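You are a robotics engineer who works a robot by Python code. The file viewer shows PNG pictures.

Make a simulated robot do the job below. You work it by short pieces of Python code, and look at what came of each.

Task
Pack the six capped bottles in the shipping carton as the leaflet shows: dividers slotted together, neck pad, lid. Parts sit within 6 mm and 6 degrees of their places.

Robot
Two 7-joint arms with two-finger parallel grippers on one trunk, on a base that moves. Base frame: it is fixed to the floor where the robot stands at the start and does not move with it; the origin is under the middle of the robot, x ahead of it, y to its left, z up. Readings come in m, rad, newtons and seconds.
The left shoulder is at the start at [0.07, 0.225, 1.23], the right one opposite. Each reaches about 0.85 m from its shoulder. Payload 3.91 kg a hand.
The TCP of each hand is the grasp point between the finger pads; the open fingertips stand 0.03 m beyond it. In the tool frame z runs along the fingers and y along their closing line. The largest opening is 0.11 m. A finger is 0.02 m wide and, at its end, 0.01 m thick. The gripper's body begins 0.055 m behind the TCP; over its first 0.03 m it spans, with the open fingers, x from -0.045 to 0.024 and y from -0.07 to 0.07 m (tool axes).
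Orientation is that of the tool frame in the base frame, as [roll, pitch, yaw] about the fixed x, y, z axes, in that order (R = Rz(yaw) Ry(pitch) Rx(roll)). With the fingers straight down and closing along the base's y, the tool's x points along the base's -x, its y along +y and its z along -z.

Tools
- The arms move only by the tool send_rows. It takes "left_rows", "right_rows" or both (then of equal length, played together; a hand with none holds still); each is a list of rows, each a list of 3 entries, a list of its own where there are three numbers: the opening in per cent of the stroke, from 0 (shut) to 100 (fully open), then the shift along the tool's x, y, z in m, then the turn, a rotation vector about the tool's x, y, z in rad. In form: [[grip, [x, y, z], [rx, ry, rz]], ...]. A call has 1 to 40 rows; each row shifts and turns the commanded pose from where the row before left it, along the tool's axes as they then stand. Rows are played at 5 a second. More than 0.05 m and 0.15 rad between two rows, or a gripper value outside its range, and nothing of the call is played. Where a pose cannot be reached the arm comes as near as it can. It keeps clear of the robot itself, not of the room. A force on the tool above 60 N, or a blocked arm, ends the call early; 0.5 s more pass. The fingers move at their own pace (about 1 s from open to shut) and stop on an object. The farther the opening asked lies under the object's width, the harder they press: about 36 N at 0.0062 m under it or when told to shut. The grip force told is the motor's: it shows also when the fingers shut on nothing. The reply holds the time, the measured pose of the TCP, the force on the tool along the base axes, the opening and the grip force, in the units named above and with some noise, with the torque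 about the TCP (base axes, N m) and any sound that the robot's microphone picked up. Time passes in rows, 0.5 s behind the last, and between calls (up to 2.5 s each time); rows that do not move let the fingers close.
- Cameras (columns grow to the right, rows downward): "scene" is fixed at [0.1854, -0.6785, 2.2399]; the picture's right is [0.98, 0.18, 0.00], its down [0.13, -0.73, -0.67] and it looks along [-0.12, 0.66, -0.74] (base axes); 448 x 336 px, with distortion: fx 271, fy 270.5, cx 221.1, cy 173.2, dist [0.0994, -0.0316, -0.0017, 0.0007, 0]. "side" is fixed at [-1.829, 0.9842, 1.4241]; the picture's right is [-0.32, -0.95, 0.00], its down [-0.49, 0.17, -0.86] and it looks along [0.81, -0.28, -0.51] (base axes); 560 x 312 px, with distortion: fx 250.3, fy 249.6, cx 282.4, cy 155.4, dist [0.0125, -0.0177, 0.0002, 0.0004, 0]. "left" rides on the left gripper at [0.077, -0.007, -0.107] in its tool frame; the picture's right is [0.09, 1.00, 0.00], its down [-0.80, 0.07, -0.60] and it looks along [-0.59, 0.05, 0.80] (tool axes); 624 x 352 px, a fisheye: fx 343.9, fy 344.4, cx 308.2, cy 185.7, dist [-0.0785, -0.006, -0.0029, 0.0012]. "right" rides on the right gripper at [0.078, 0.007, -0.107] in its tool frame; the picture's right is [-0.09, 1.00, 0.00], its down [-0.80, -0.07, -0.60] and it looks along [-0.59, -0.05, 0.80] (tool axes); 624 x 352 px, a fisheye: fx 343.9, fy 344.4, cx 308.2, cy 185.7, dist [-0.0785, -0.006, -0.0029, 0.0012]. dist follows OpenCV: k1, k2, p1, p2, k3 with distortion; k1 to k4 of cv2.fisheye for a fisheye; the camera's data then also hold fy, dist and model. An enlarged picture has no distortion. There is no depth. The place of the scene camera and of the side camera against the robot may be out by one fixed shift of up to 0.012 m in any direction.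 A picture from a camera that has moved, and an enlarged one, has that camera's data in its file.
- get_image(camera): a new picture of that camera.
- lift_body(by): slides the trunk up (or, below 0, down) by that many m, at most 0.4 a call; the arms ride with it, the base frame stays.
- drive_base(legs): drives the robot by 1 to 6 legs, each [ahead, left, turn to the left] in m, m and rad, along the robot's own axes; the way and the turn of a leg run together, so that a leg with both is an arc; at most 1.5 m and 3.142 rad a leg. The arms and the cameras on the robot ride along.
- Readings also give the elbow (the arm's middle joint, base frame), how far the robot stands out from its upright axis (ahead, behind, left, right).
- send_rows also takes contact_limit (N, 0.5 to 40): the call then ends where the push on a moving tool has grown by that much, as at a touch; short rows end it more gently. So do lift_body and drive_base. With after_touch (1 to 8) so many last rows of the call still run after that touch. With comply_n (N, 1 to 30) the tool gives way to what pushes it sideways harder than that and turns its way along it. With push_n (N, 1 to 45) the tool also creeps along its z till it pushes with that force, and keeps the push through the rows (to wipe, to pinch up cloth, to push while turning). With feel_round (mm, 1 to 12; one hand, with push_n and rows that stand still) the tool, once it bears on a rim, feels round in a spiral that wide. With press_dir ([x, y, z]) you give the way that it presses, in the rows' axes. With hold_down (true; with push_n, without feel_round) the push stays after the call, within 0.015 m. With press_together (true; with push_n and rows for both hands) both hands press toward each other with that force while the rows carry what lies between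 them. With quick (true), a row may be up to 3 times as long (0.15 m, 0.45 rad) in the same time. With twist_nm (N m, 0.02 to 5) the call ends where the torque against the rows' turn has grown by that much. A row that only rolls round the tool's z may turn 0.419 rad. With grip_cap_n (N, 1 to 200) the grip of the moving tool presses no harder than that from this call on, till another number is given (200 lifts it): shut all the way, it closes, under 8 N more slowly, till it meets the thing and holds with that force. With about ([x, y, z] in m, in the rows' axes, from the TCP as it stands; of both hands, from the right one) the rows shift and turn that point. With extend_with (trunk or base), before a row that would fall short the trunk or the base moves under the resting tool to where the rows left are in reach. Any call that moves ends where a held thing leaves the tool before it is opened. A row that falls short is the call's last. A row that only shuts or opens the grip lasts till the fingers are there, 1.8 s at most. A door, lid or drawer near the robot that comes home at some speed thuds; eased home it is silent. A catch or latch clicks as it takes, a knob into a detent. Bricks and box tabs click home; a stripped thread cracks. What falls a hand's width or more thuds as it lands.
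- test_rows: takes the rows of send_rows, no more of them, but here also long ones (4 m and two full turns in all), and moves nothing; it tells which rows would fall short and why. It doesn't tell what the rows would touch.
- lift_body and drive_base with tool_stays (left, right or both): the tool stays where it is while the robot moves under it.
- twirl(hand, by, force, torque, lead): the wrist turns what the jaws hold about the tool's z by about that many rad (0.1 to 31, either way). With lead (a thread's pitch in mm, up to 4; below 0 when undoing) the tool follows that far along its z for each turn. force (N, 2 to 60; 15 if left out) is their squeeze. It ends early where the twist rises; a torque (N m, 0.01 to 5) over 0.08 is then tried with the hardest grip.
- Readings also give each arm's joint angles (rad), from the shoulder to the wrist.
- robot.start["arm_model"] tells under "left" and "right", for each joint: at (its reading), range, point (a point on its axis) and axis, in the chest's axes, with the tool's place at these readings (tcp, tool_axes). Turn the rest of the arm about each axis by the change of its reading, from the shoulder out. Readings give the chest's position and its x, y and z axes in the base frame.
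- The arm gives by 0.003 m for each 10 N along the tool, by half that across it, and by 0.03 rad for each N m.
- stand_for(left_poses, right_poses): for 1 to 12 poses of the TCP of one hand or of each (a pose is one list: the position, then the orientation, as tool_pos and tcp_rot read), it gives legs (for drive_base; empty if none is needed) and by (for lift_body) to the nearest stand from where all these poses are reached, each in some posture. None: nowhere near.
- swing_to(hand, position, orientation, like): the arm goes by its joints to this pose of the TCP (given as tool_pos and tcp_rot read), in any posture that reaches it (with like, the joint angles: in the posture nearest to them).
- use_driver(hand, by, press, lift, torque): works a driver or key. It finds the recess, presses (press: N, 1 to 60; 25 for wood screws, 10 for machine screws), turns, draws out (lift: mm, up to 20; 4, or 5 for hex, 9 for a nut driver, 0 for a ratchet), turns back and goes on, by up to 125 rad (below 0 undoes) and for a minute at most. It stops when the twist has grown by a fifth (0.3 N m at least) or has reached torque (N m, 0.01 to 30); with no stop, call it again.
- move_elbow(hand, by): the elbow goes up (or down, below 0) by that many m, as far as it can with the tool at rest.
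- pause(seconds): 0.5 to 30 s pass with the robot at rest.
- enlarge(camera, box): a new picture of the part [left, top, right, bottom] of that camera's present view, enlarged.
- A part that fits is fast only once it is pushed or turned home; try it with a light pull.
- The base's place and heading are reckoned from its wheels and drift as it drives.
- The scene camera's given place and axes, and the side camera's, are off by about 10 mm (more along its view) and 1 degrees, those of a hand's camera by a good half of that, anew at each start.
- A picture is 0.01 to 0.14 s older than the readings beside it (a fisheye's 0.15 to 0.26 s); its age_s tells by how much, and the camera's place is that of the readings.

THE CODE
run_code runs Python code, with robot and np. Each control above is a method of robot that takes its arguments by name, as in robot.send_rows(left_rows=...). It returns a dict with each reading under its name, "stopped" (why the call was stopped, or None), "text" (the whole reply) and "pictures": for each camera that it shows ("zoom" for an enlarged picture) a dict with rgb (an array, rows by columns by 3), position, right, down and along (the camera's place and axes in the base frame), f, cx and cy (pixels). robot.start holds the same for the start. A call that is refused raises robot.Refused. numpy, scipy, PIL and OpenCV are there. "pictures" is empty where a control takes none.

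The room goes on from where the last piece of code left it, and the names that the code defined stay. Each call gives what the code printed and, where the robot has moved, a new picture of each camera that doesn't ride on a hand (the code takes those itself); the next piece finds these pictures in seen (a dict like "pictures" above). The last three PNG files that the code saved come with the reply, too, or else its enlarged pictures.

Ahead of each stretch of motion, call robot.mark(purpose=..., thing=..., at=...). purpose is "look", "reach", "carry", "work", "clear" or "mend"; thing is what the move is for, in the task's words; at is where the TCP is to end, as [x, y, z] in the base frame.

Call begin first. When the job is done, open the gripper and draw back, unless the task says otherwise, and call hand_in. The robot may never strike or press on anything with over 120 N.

Request:
begin()

```text
The code runs in /workdir/runs/start0.
time_s: 0.0
left_tool_pos: [0.4017, 0.4137, 1.1674]
left_tcp_rot: [-3.14, -0.003, -3.141]
left_force: [-0.7, 0.3, -0.6]
left_torque: [-0.01, -0.02, 0.01]
left_opening: 0.11
left_gripper_force: 0.1
left_joint angles: [-0.079, 2.276, 0.225, 1.834, -1.464, 0.705, 1.986]
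left_elbow: [0.1067, 0.449, 1.4265]
right_tool_pos: [0.3767, 0.0009, 1.2741]
right_tcp_rot: [-3.138, -0.002, 3.142]
right_force: [-0.5, 0.5, 0.2]
right_torque: [-0.02, 0.02, -0.03]
right_opening: 0.1099
right_gripper_force: 0.1
right_joint angles: [2.688, 0.157, -1.885, 1.623, -1.461, 1.087, 2.913]
right_elbow: [0.2092, -0.2525, 1.4977]
trunk travel left (down, up): [-0.725, 0.215]
robot x, y, heading: [-0.0001, 0.0009, -0.0]
stands out: [0.451, 0.265, 0.531, 0.315]
chest position: [0.0036, 0.0021, 1.2297]
chest axes: [[1.0, 0.0, -0.003], [0.0, 1.0, -0.0018], [0.003, 0.0018, 1.0]]
at 0 s; pictures: scene, side
```

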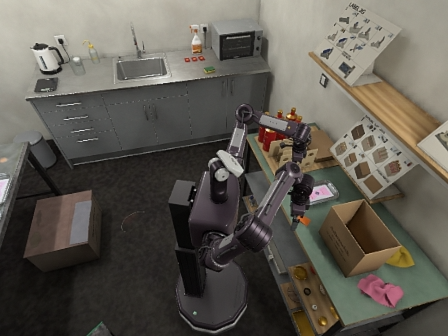

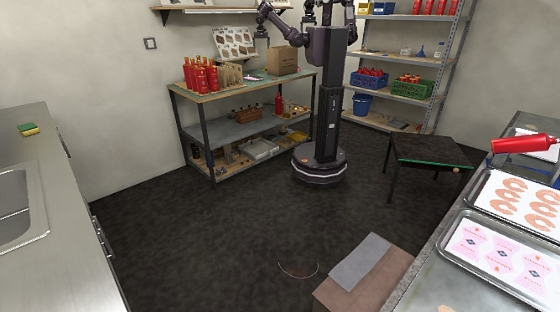

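```python
from PIL import Image
import os
def save(p,name,scale=1):
    im=Image.fromarray(np.asarray(p['rgb']).astype('uint8'))
    if scale!=1: im=im.resize((int(im.width*scale),int(im.height*scale)),Image.LANCZOS)
    im.save(name)
print(robot.start.keys())
print({k:v for k,v in robot.start['pictures']['scene'].items() if k!='rgb'})
print(robot.start['arm_model'])
r=robot.enlarge(camera='scene',box=[320,105,420,205]); z1=r['pictures']['zoom']; save(z1,'a.png')
print({k:(v if k!='rgb' else v.shape) for k,v in z1.items()})
r=robot.get_image(camera='left'); L0=r['pictures']['left']; save(L0,'b.png',2)
r=robot.get_image(camera='right'); R0=r['pictures']['right']; save(R0,'c.png',2)
print({k:(v if k!='rgb' else v.shape) for k,v in L0.items()})
```

```text
dict_keys(['stopped', 'text', 'time_s', 'left_tool_pos', 'left_tcp_rot', 'left_force', 'left_torque', 'left_opening', 'left_gripper_force', 'left_joint angles', 'left_elbow', 'right_tool_pos', 'right_tcp_rot', 'right_force', 'right_torque', 'right_opening', 'right_gripper_force', 'right_joint angles', 'right_elbow', 'trunk travel left (down, up)', 'robot x, y, heading', 'stands out', 'chest position', 'chest axes', 'pictures', 'arm_model'])
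{'position': array([ 0.1854, -0.6785,  2.2399]), 'right': array([0.9842, 0.1773, 0.    ]), 'down': array([ 0.1311, -0.7273, -0.6737]), 'along': array([-0.1195,  0.663 , -0.739 ]), 'f': 271.0, 'cx': 221.1, 'cy': 173.2, 'fy': 270.5, 'dist': array([ 0.0994, -0.0316, -0.0017,  0.0007,  0.    ]), 'model': 'radial', 'age_s': 0.039}
{'left': {'at': [-0.07906, 2.27678, 0.22567, 1.83469, -1.46468, 0.70441, 1.98636], 'range': [[-1.15192, 2.96706], [-0.40143, 2.56563], [-2.56563, 2.56563], [0.03491, 2.51327], [-1.46608, 1.46608], [-2.00713, 2.00713], [-3.00197, 3.00197]], 'point': [[0.0663, 0.1528, 0.0007], [0.0663, 0.2228, 0.0008], [0.0707, 0.2912, 0.0591], [0.1007, 0.4479, 0.1972], [0.3741, 0.3653, 0.1883], [0.394, 0.4099, 0.1313], [0.3943, 0.41, 0.0763]], 'axis': [[0.0, -1.0, -0.0018], [0.9971, 0.0001, -0.0759], [-0.0493, -0.7599, -0.6482], [0.1668, 0.6336, -0.7554], [-0.3044, -0.6956, -0.6507], [-0.9149, 0.4037, -0.0036], [-0.0049, -0.0023, 1.0]], 'slides': [False, False, False, False, False, False, False], 'tcp': [0.3949, 0.4103, -0.0587], 'tool_axes': [[-1.0, 0.0, -0.0049], [0.0, 1.0, 0.0023], [0.0049, 0.0023, -1.0]]}, 'right': {'at': [2.68833, 0.15673, -1.88565, 1.62385, -1.46119, 1.08804, 2.91243], 'range': [[-1.15192, 2.96706], [-0.40143, 2.56563], [-2.56563, 2.56563], [0.03491, 2.51327], [-1.46608, 1.46608], [-2.00713, 2.00713], [-3.00197, 3.00197]], 'point': [[0.0663, -0.1572, 0.0001], [0.0663, -0.2272, 0.0], [0.105, -0.2413, 0.08], [0.2021, -0.2557, 0.2667], [0.3023, 0.0119, 0.2711], [0.3672, -0.0031, 0.2366], [0.3675, -0.003, 0.1816]], 'axis': [[0.0, -1.0, -0.0018], [0.9003, 0.0008, -0.4352], [0.4299, -0.1576, 0.889], [-0.835, 0.3051, 0.4579], [0.4475, -0.1075, 0.8878], [0.2269, 0.9739, 0.0036], [0.0052, 0.0025, -1.0]], 'slides': [False, False, False, False, False, False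, False], 'tcp': [0.3681, -0.0027, 0.0466], 'tool_axes': [[-1.0, -0.0002, -0.0052], [-0.0002, 1.0, 0.0025], [0.0052, 0.0025, -1.0]]}}
{'position': array([ 0.1854, -0.6785,  2.2399]), 'right': array([0.9842, 0.1773, 0.    ]), 'down': array([ 0.1311, -0.7273, -0.6737]), 'along': array([-0.1195,  0.663 , -0.739 ]), 'f': 915.9, 'cx': -262.2, 'cy': 226.3, 'age_s': 0.039, 'rgb': (333, 448, 3)}
{'position': array([0.3267, 0.4075, 1.2724]), 'right': array([-0.0889,  0.996 , -0.0023]), 'down': array([0.8013, 0.073 , 0.5938]), 'along': array([ 0.5915,  0.0509, -0.8047]), 'f': 343.9, 'cx': 308.2, 'cy': 185.7, 'fy': 344.4, 'dist': array([-0.0785, -0.006 , -0.0029,  0.0012]), 'model': 'fisheye', 'age_s': 0.152, 'rgb': (352, 624, 3)}
at 0 s; pictures: a.png, b.png, c.png
```

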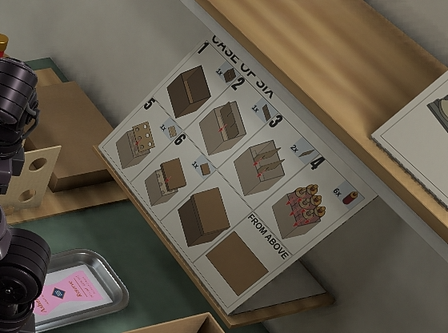

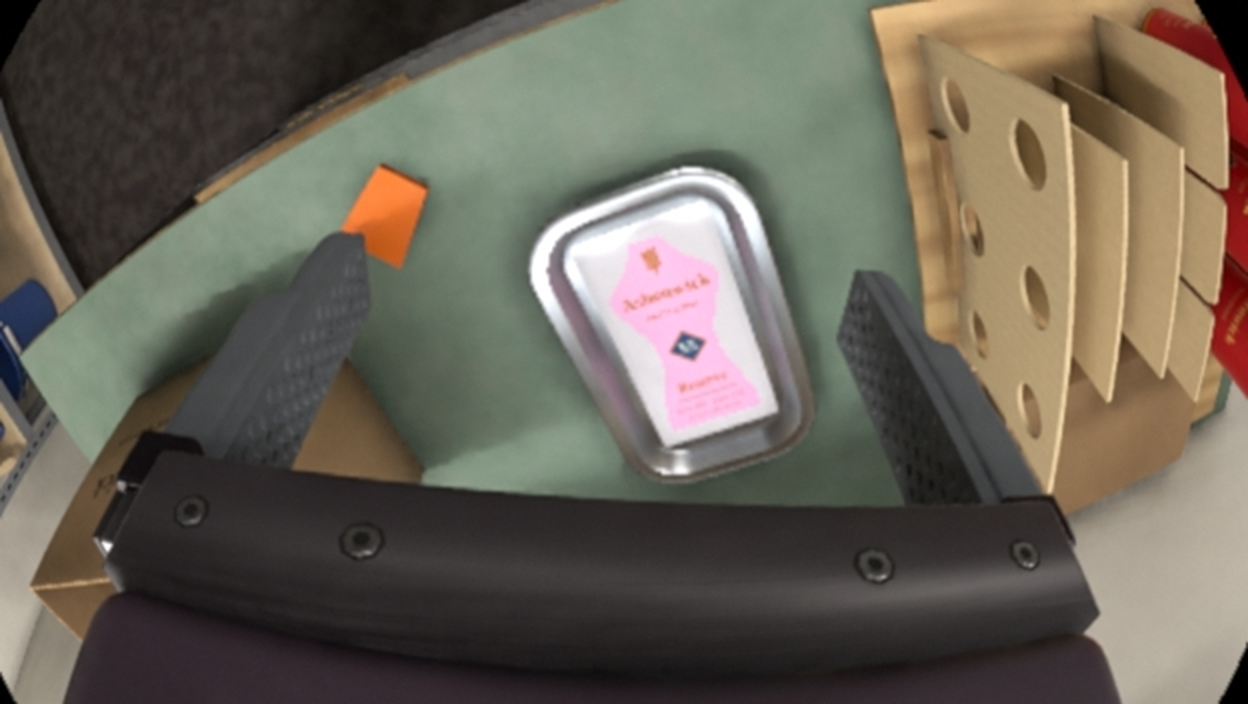

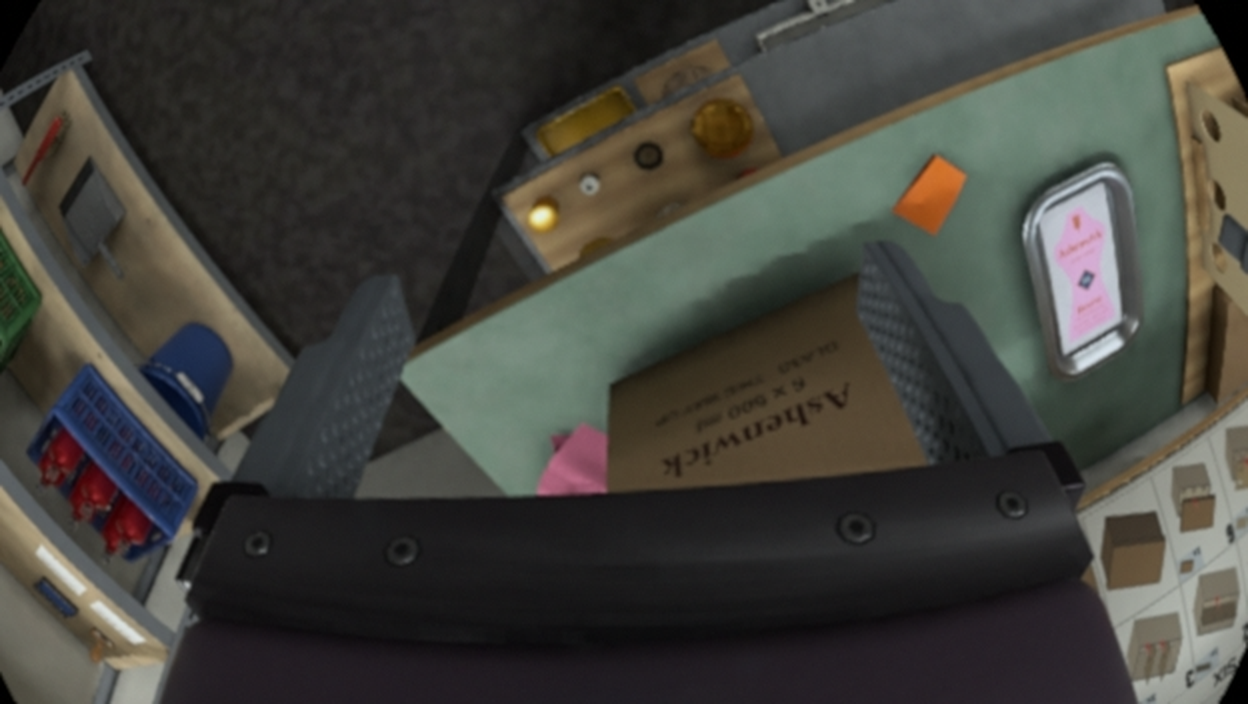

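```python
r=robot.enlarge(camera='scene',box=[345,120,395,170]); z=r['pictures']['zoom']; save(z,'a.png',3)
r=robot.enlarge(camera='scene',box=[365,130,415,180]); z=r['pictures']['zoom']; save(z,'b.png',3)
r=robot.enlarge(camera='scene',box=[335,140,385,190]); z=r['pictures']['zoom']; save(z,'c.png',3)
print({k:(v if k!='rgb' else v.shape) for k,v in z.items()})
```

```text
{'position': array([ 0.1854, -0.6785,  2.2399]), 'right': array([0.9842, 0.1773, 0.    ]), 'down': array([ 0.1311, -0.7273, -0.6737]), 'along': array([-0.1195,  0.663 , -0.739 ]), 'f': 1830.4, 'cx': -690.1, 'cy': 220.1, 'age_s': 0.039, 'rgb': (333, 448, 3)}
at 0 s; pictures: a.png, b.png, c.png
```

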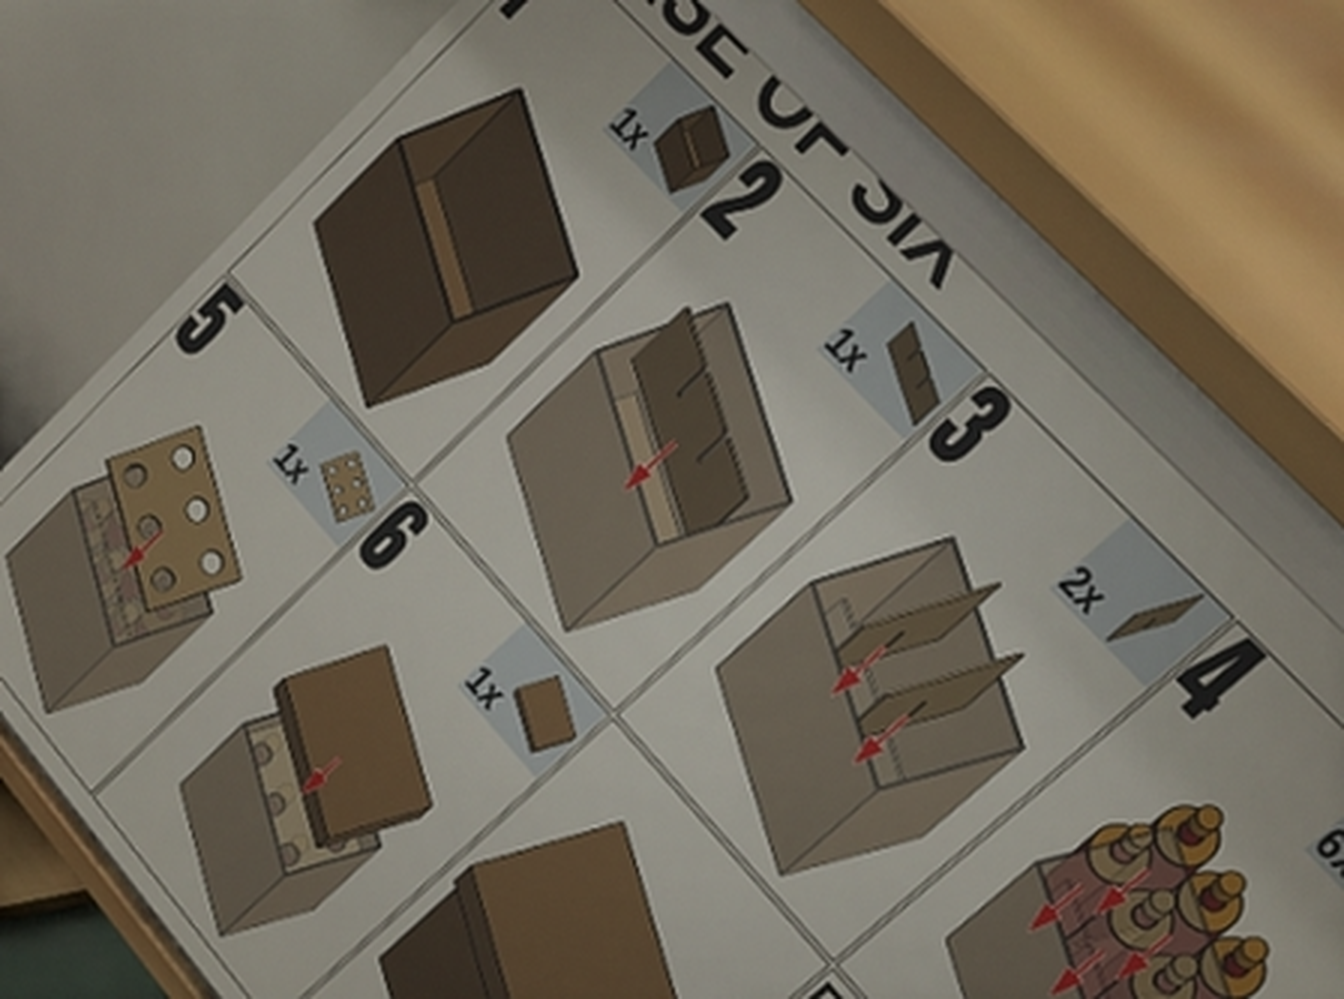

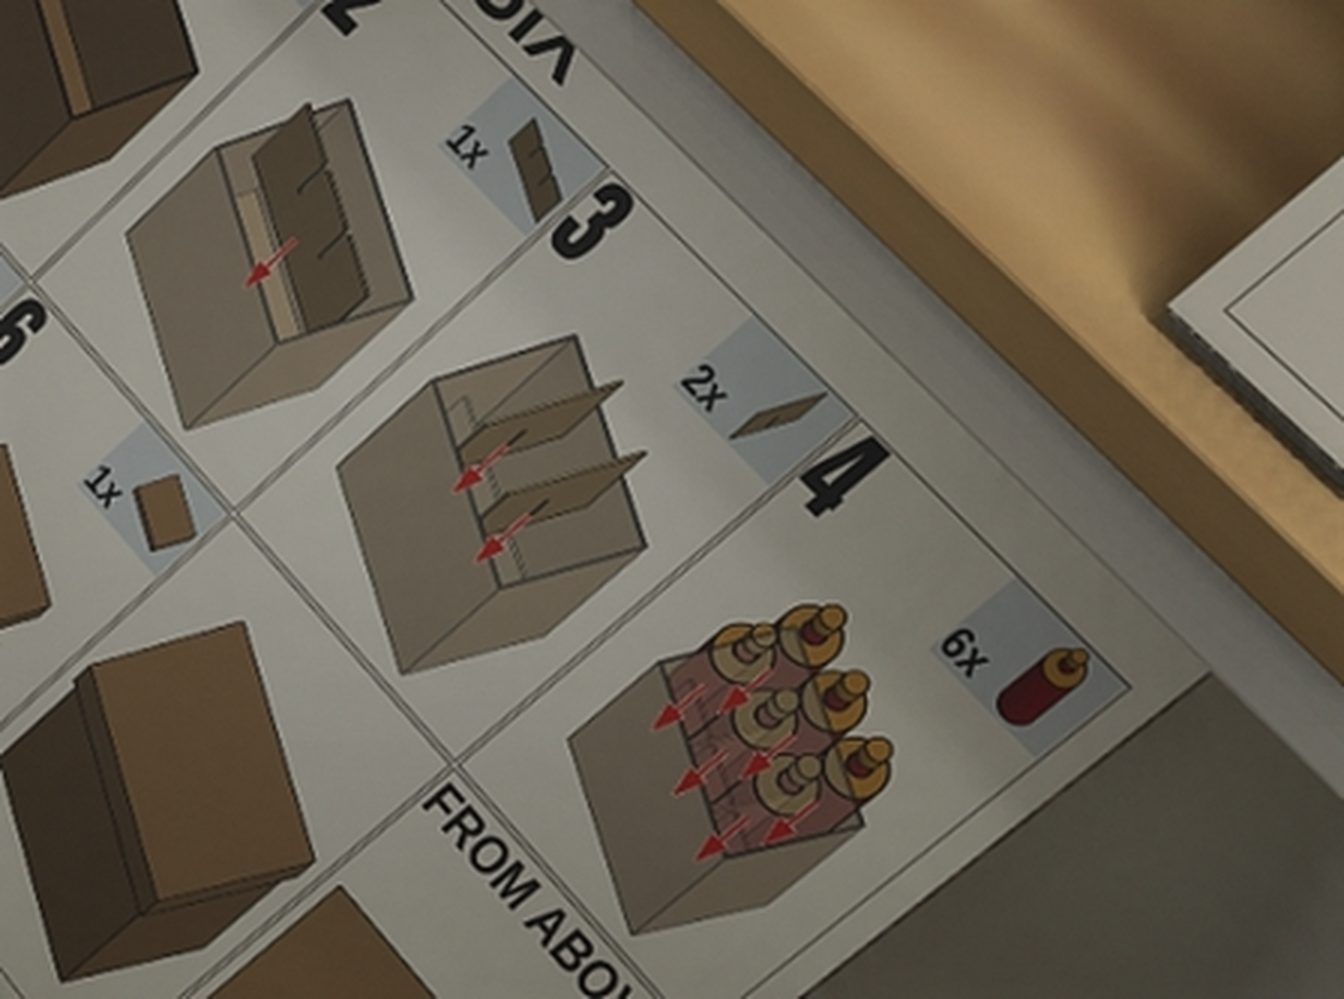

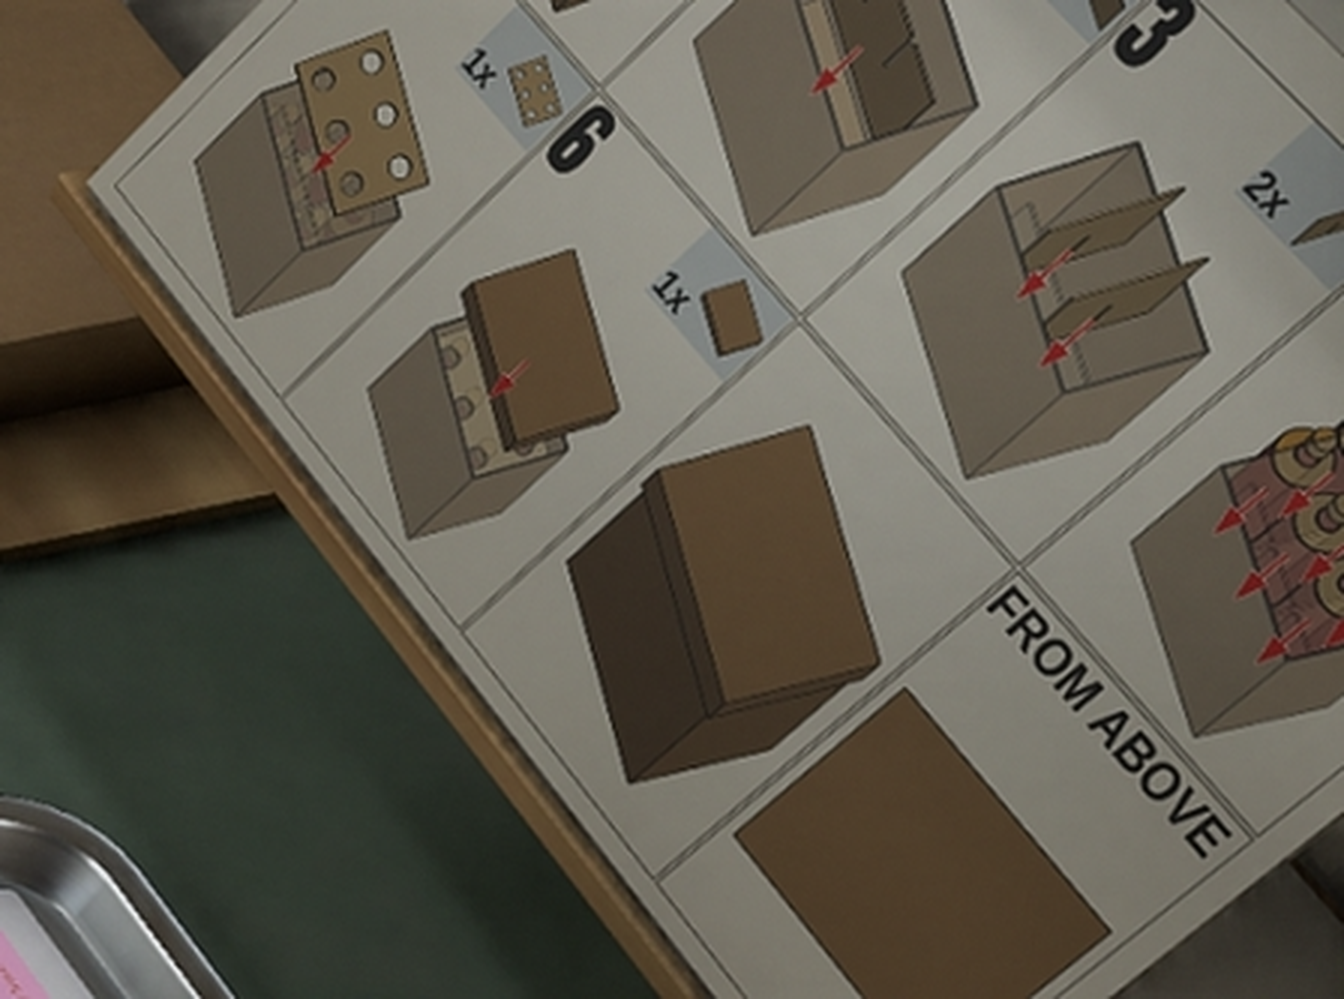

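```python
r=robot.enlarge(camera='scene',box=[245,100,345,180]); zs1=r['pictures']['zoom']; save(zs1,'a.png',2.5)
r=robot.enlarge(camera='scene',box=[310,190,410,290]); zs2=r['pictures']['zoom']; save(zs2,'b.png',2.5)
r=robot.enlarge(camera='side',box=[170,40,270,110]); zd1=r['pictures']['zoom']; save(zd1,'c.png',2.5)
```

```text
at 0 s; pictures: a.png, b.png, c.png
```

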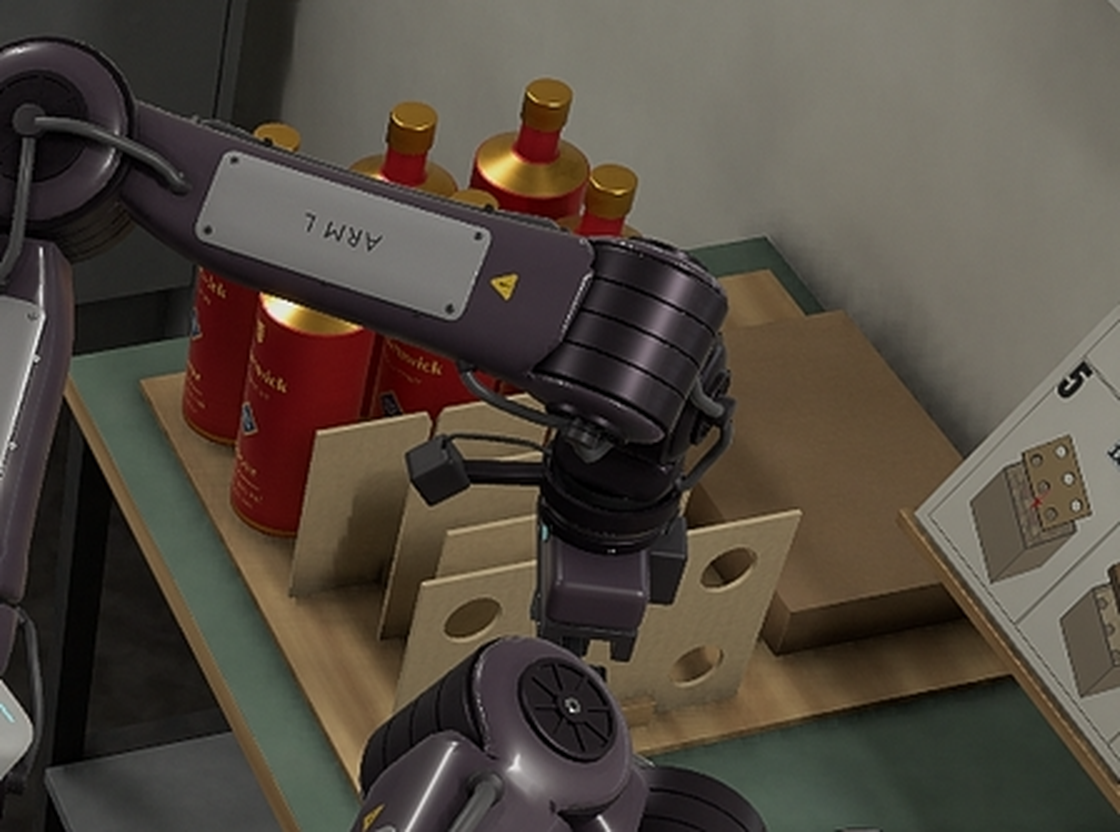

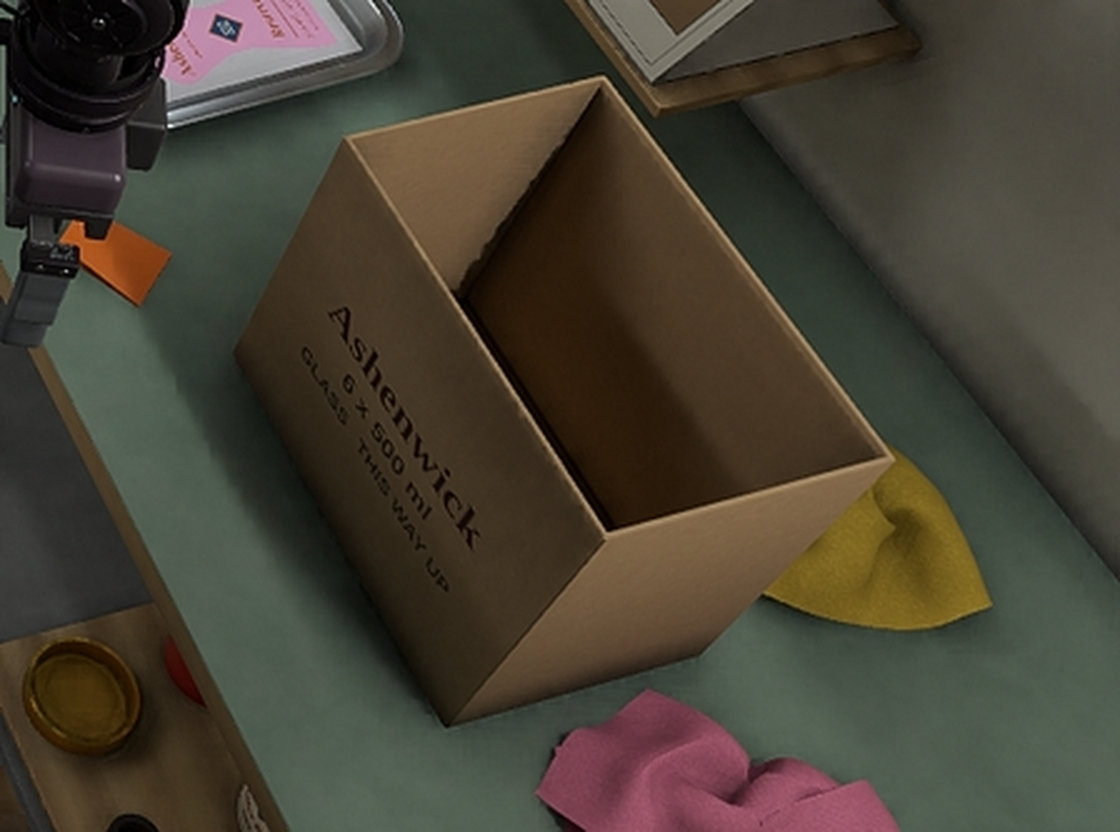

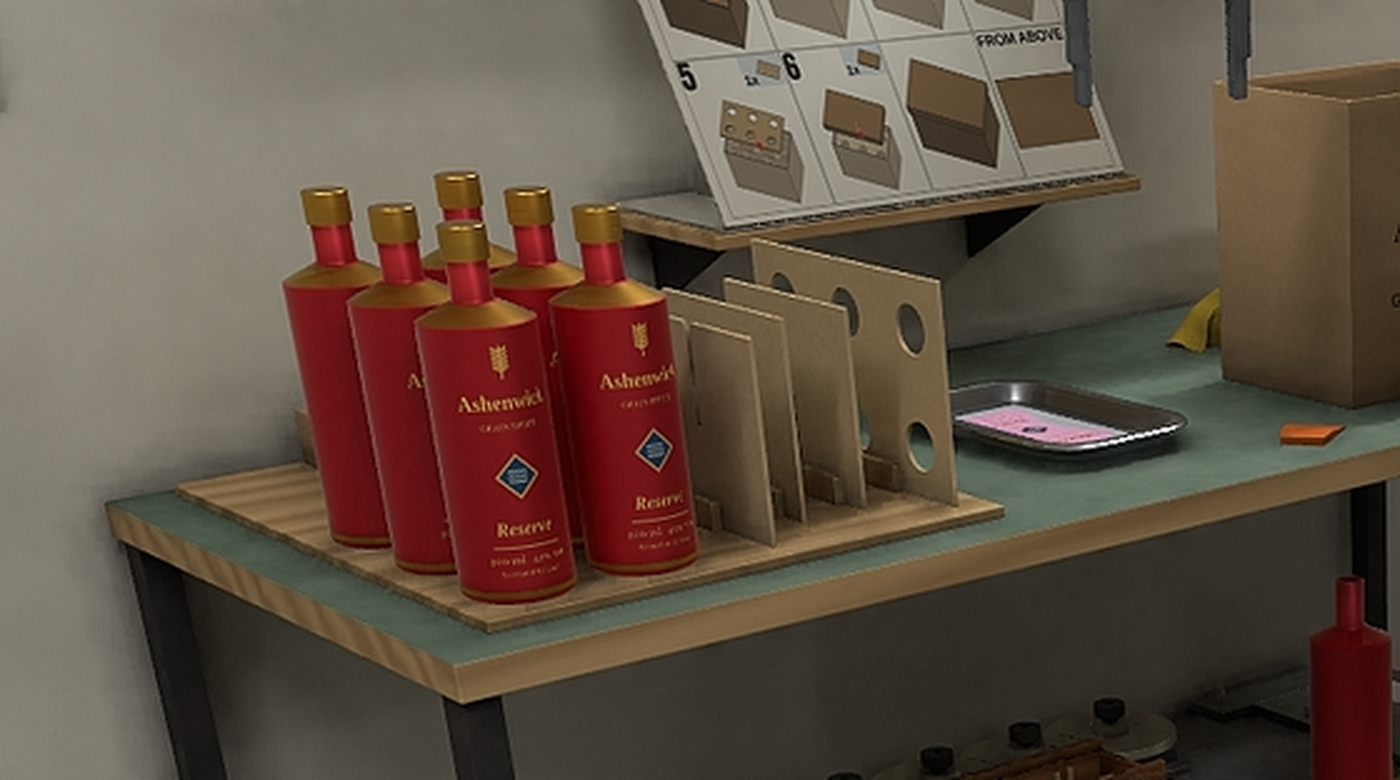

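```python
import cv2
from scipy.spatial.transform import Rotation as Rot
def ray(p,u,v,scale=1):
    u=(u+0.5)/scale-0.5; v=(v+0.5)/scale-0.5
    x=(u-p['cx'])/p['f']; y=(v-p['cy'])/p.get('fy',p['f'])
    m=p.get('model')
    if m=='fisheye':
        td=np.hypot(x,y); k=p['dist']; t=td
        for _ in range(20):
            f=t*(1+k[0]*t**2+k[1]*t**4+k[2]*t**6+k[3]*t**8)-td
            df=1+3*k[0]*t**2+5*k[1]*t**4+7*k[2]*t**6+9*k[3]*t**8
            t-=f/df
        s=np.sin(t)/max(td,1e-9); d=np.array([x*s,y*s,np.cos(t)])
    elif m=='radial':
        K=np.eye(3); q=cv2.undistortPoints(np.array([[[x,y]]],float),K,np.array(p['dist']))[0,0]; d=np.array([q[0],q[1],1])
    else: d=np.array([x,y,1])
    w=d[0]*np.array(p['right'])+d[1]*np.array(p['down'])+d[2]*np.array(p['along'])
    return np.array(p['position'],float),w/np.linalg.norm(w)
def proj(p,P,scale=1):
    d=np.asarray(P,float)-p['position']; c=np.array([d@p['right'],d@p['down'],d@p['along']])
    m=p.get('model')
    if m=='fisheye':
        r=np.hypot(c[0],c[1]); t=np.arctan2(r,c[2]); k=p['dist']
        td=t*(1+k[0]*t**2+k[1]*t**4+k[2]*t**6+k[3]*t**8); x,y=c[:2]/max(r,1e-9)*td
    elif m=='radial':
        x,y=c[:2]/c[2]; k=p['dist']; r2=x*x+y*y; s=1+k[0]*r2+k[1]*r2*r2+k[4]*r2**3
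        x,y=x*s+2*k[2]*x*y+k[3]*(r2+2*x*x), y*s+k[2]*(r2+2*y*y)+2*k[3]*x*y
    else: x,y=c[:2]/c[2]
    u=x*p['f']+p['cx']; v=y*p.get('fy',p['f'])+p['cy']
    return np.array([(u+0.5)*scale-0.5,(v+0.5)*scale-0.5])
def onz(p,u,v,z,scale=1):
    o,d=ray(p,u,v,scale); return o+d*(z-o[2])/d[2]
def tri(*rays):
    A=np.zeros((3,3)); b=np.zeros(3)
    for o,d in rays:
        M=np.eye(3)-np.outer(d,d); A+=M; b+=M@o
    P=np.linalg.solve(A,b)
    return P,[round(float(np.linalg.norm(np.cross(P-o,d))),4) for o,d in rays]
np.set_printoptions(precision=4,suppress=True,linewidth=150)
r=robot.enlarge(camera='side',box=[250,35,320,85]); zd2=r['pictures']['zoom']; save(zd2,'a.png',2.5)
r=robot.enlarge(camera='side',box=[205,55,255,95]); zd3=r['pictures']['zoom']; save(zd3,'b.png',2.5)
r=robot.enlarge(camera='left',box=[420,0,624,270]); zl1=r['pictures']['zoom']; save(zl1,'c.png',2.5)
print(zd2['rgb'].shape, zl1['rgb'].shape,{k:v for k,v in zl1.items() if k!='rgb'})
```

```text
(312, 560, 3) (624, 624, 3) {'position': array([0.3267, 0.4075, 1.2724]), 'right': array([-0.0889,  0.996 , -0.0023]), 'down': array([0.8013, 0.073 , 0.5938]), 'along': array([ 0.5915,  0.0509, -0.8047]), 'f': 240.4, 'cx': 108.2, 'cy': 515.5, 'age_s': 0.152}
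at 0 s; pictures: a.png, b.png, c.png
```

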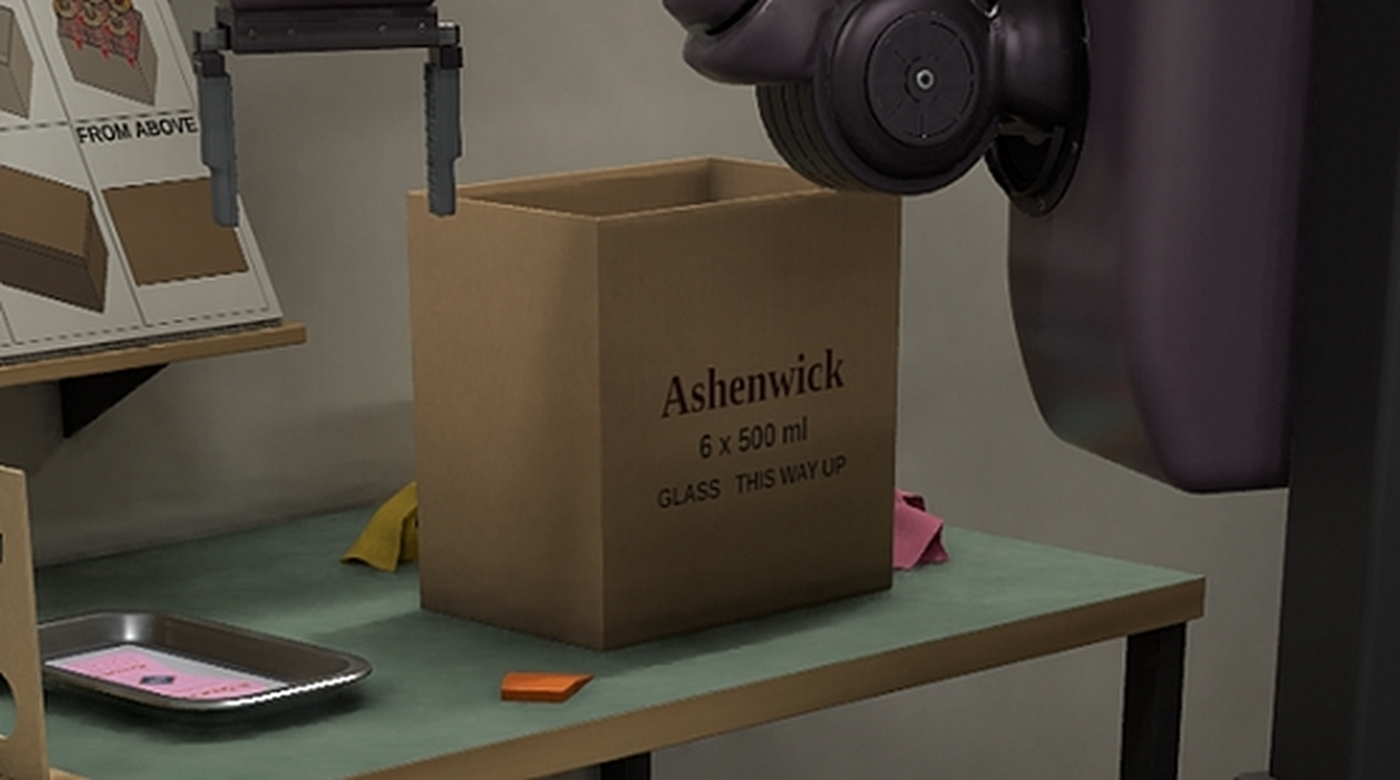

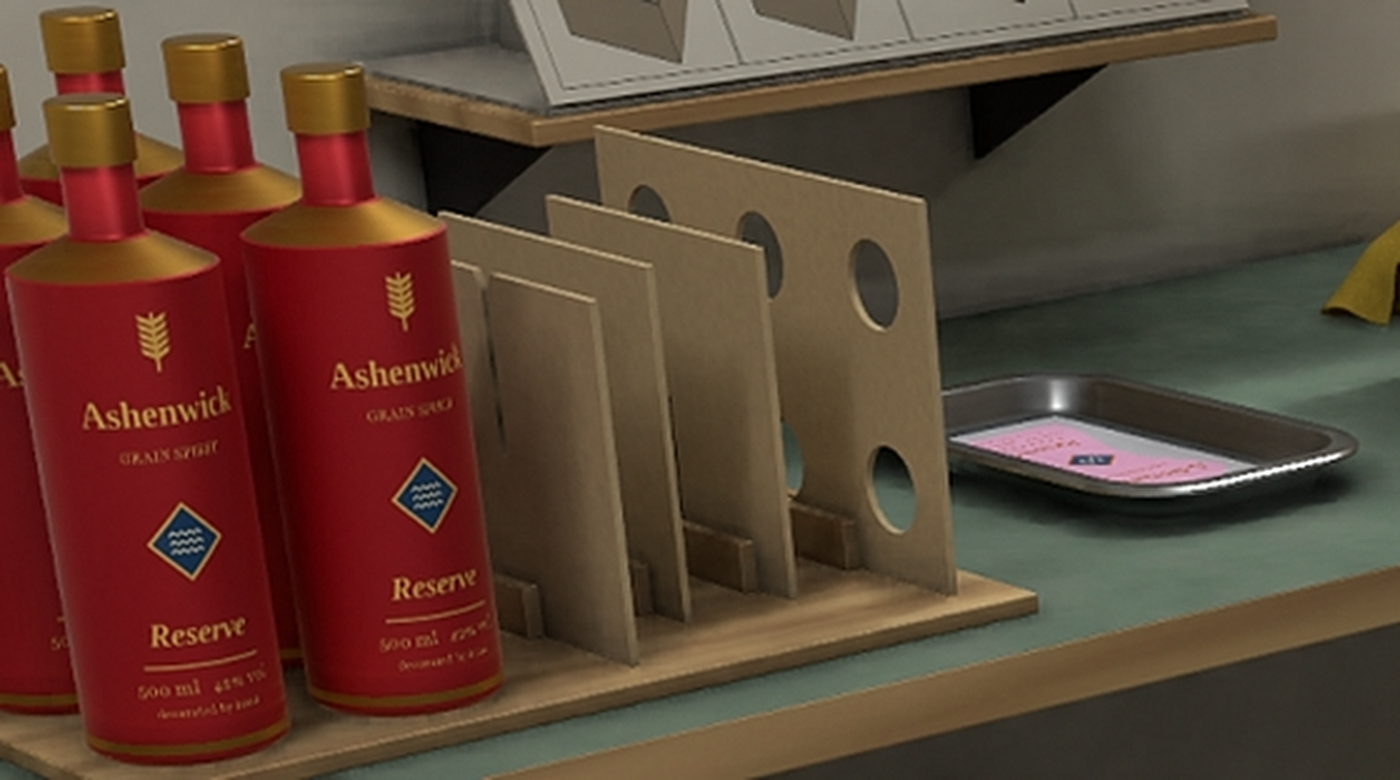

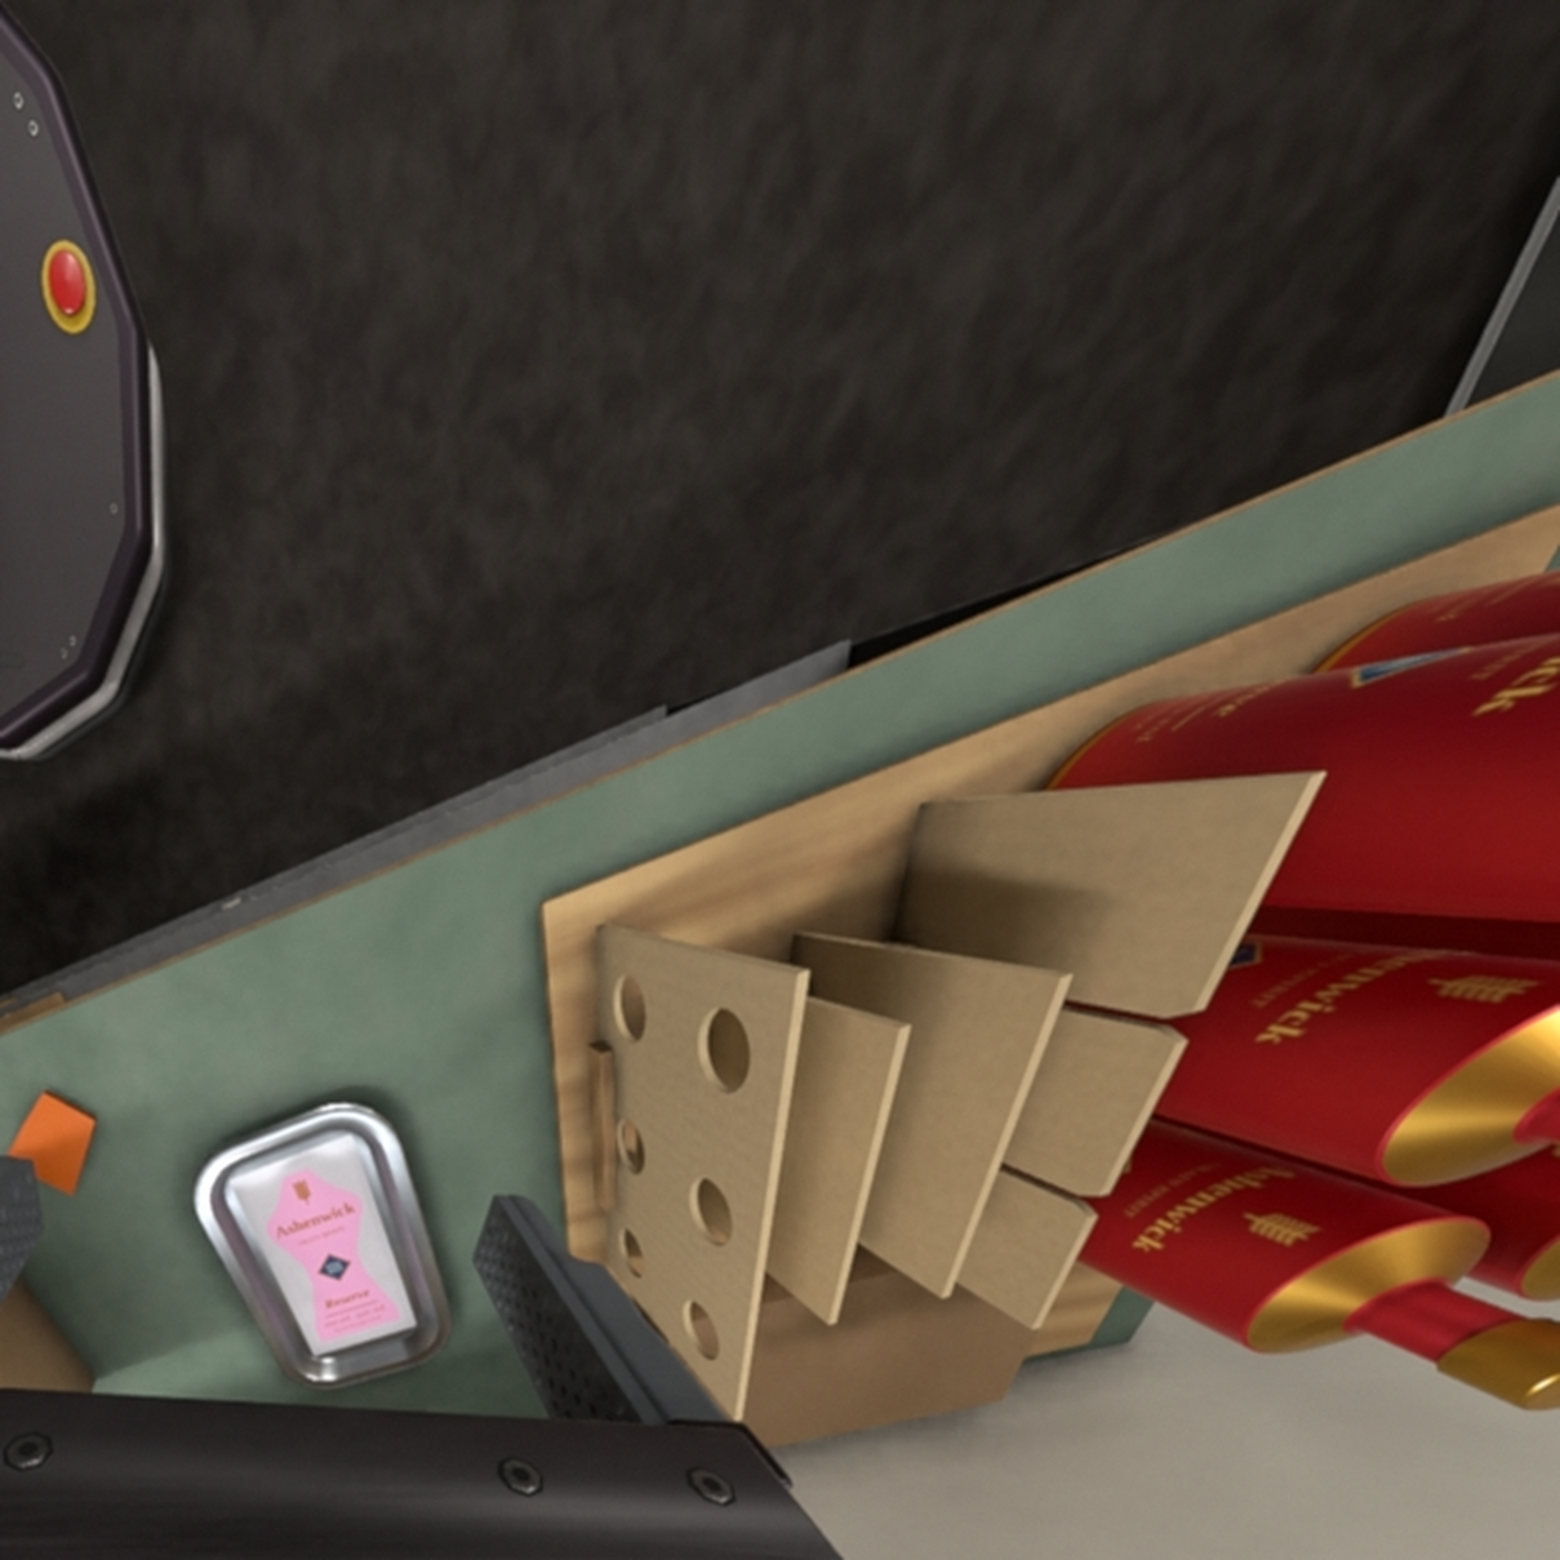

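```python
S=2.5
obs={
'c_top_FL':[(zs2,346,138,S),(zd2,598,219,S)],
'c_top_BL':[(zs2,603,76,S),(zd2,408,193,S)],
'c_top_BR':[(zs2,894,460,S),(zd2,708,157,S)],
'c_bot_FL':[(zs2,234,353,S),(zd2,604,650,S)],
'c_bot_FR':[(zs2,449,726,S),(zd2,891,588,S),(R0,611,384,2)],
'pad_top_F':[(zs1,422,582,S),(zd3,922,199,S),(zl1,803,969,S)],
'pad_top_B':[(zs1,800,511,S),(zd3,596,126,S),(zl1,738,1419,S)],
'pad_bot_F':[(zd3,953,594,S),(zl1,603,926,S)],
'long_top_F':[(zs1,317,432,S),(zd3,594,299,S),(zl1,1320,772,S)],
'long_bot_F':[(zs1,291,596,S),(zd3,636,664,S),(zl1,922,804,S)],
's1_top_F':[(zs1,443,410,S),(zd3,651,265,S),(zl1,1067,975,S)],
's1_bot_F':[(zs1,380,638,S),(zd3,688,622,S),(zl1,797,936,S)],
's1_top_B':[(zd3,440,212,S),(zl1,946,1297,S)],
's2_top_F':[(zs1,448,533,S),(zd3,759,247,S),(zl1,905,1024,S)],
's2_top_B':[(zd3,548,196,S),(zl1,832,1323,S)],
'board_FR':[(zd3,1038,594,S),(zl1,543,906,S),(L0,872,10,2),(R0,1168,66,2)],
'board_FL':[(zs1,140,380,S),(zd1,487,621,S)],
'board_BL':[(zs1,769,270,S),(zd1,177,486,S)],
'table_BL':[(zs1,767,236,S),(zd1,106,503,S)],
'table_FR':[(zd2,1204,578,S),(R0,402,372,2),(L0,22,354,2)],
'orange':[(zs2,139,305,S),(L0,402,267,2),(R0,936,235,2)],
'capBL':[(zs1,548,91,S),(zd1,324,190,S)],
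'capML':[(zs1,413,113,S),(zd1,391,207,S)],
'capFL':[(zs1,276,135,S),(zd1,461,226,S)],
'capBR':[(zs1,614,177,S),(zd1,457,175,S)],
'capMR':[(zs1,474,202,S),(zd1,527,190,S)],
}
for k,o in obs.items():
    P,e=tri(*[ray(*x) for x in o]); print(k,P,e)
```

```text
c_top_FL [0.5883 0.2143 1.0861] [0.0144, 0.0144]
c_top_BL [0.7487 0.2891 1.0856] [0.0161, 0.0161]
c_top_BR [0.8638 0.0481 1.0823] [0.0155, 0.0155]
c_bot_FL [0.5861 0.2147 0.8312] [0.0152, 0.0152]
c_bot_FR [ 0.7067 -0.0305  0.8306] [0.0166, 0.0171, 0.0095]
pad_top_F [0.341  0.6168 1.0123] [0.0157, 0.0142, 0.0059]
pad_top_B [0.5763 0.7227 1.0141] [0.0159, 0.0187, 0.011]
pad_bot_F [0.3469 0.6114 0.8337] [0.0053, 0.0053]
long_top_F [0.2695 0.7676 0.9961] [0.0139, 0.015, 0.0043]
long_bot_F [0.2715 0.7667 0.8444] [0.0156, 0.0136, 0.005]
s1_top_F [0.339  0.7442 1.0073] [0.0441, 0.0309, 0.0136]
s1_bot_F [0.336  0.736  0.8436] [0.0164, 0.0149, 0.0067]
s1_top_B [0.4959 0.8018 0.9892] [0.0115, 0.0115]
s2_top_F [0.3584 0.6858 0.9943] [0.0147, 0.0148, 0.0057]
s2_top_B [0.5211 0.7517 0.9878] [0.0113, 0.0113]
board_FR [0.3397 0.5758 0.8393] [0.0108, 0.0025, 0.0017, 0.0135]
board_FL [0.1415 0.979  0.8483] [0.0134, 0.0134]
board_BL [0.6128 1.1958 0.8447] [0.0179, 0.0179]
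table_BL [0.616  1.2513 0.8358] [0.0185, 0.0185]
table_FR [ 0.6834 -0.2643  0.8255] [0.013, 0.0111, 0.0173]
orange [0.5474 0.2687 0.8469] [0.0246, 0.0114, 0.014]
capBL [0.3967 1.0375 1.0924] [0.0157, 0.0157]
capML [0.3058 0.9946 1.0929] [0.0154, 0.0154]
capFL [0.2152 0.9527 1.093 ] [0.0152, 0.0152]
capBR [0.44   0.9457 1.0913] [0.0162, 0.0162]
capMR [0.3487 0.9017 1.0921] [0.0154, 0.0154]
at 0 s; pictures: none, as the robot has not moved
```

```python
r=robot.enlarge(camera='scene',box=[335,195,385,250]); z=r['pictures']['zoom']
im=(np.clip((z['rgb']/255.)**0.55,0,1)*255).astype('uint8'); Image.fromarray(im).resize((1344,int(im.shape[0]*3)),Image.LANCZOS).save('a.png')
r=robot.enlarge(camera='scene',box=[295,118,345,168]); zlid=r['pictures']['zoom']; save(zlid,'b.png',3)
r=robot.enlarge(camera='side',box=[170,0,330,110]); zd4=r['pictures']['zoom']; save(zd4,'c.png',2.5)
```

```text
at 0 s; pictures: a.png, b.png, c.png
```

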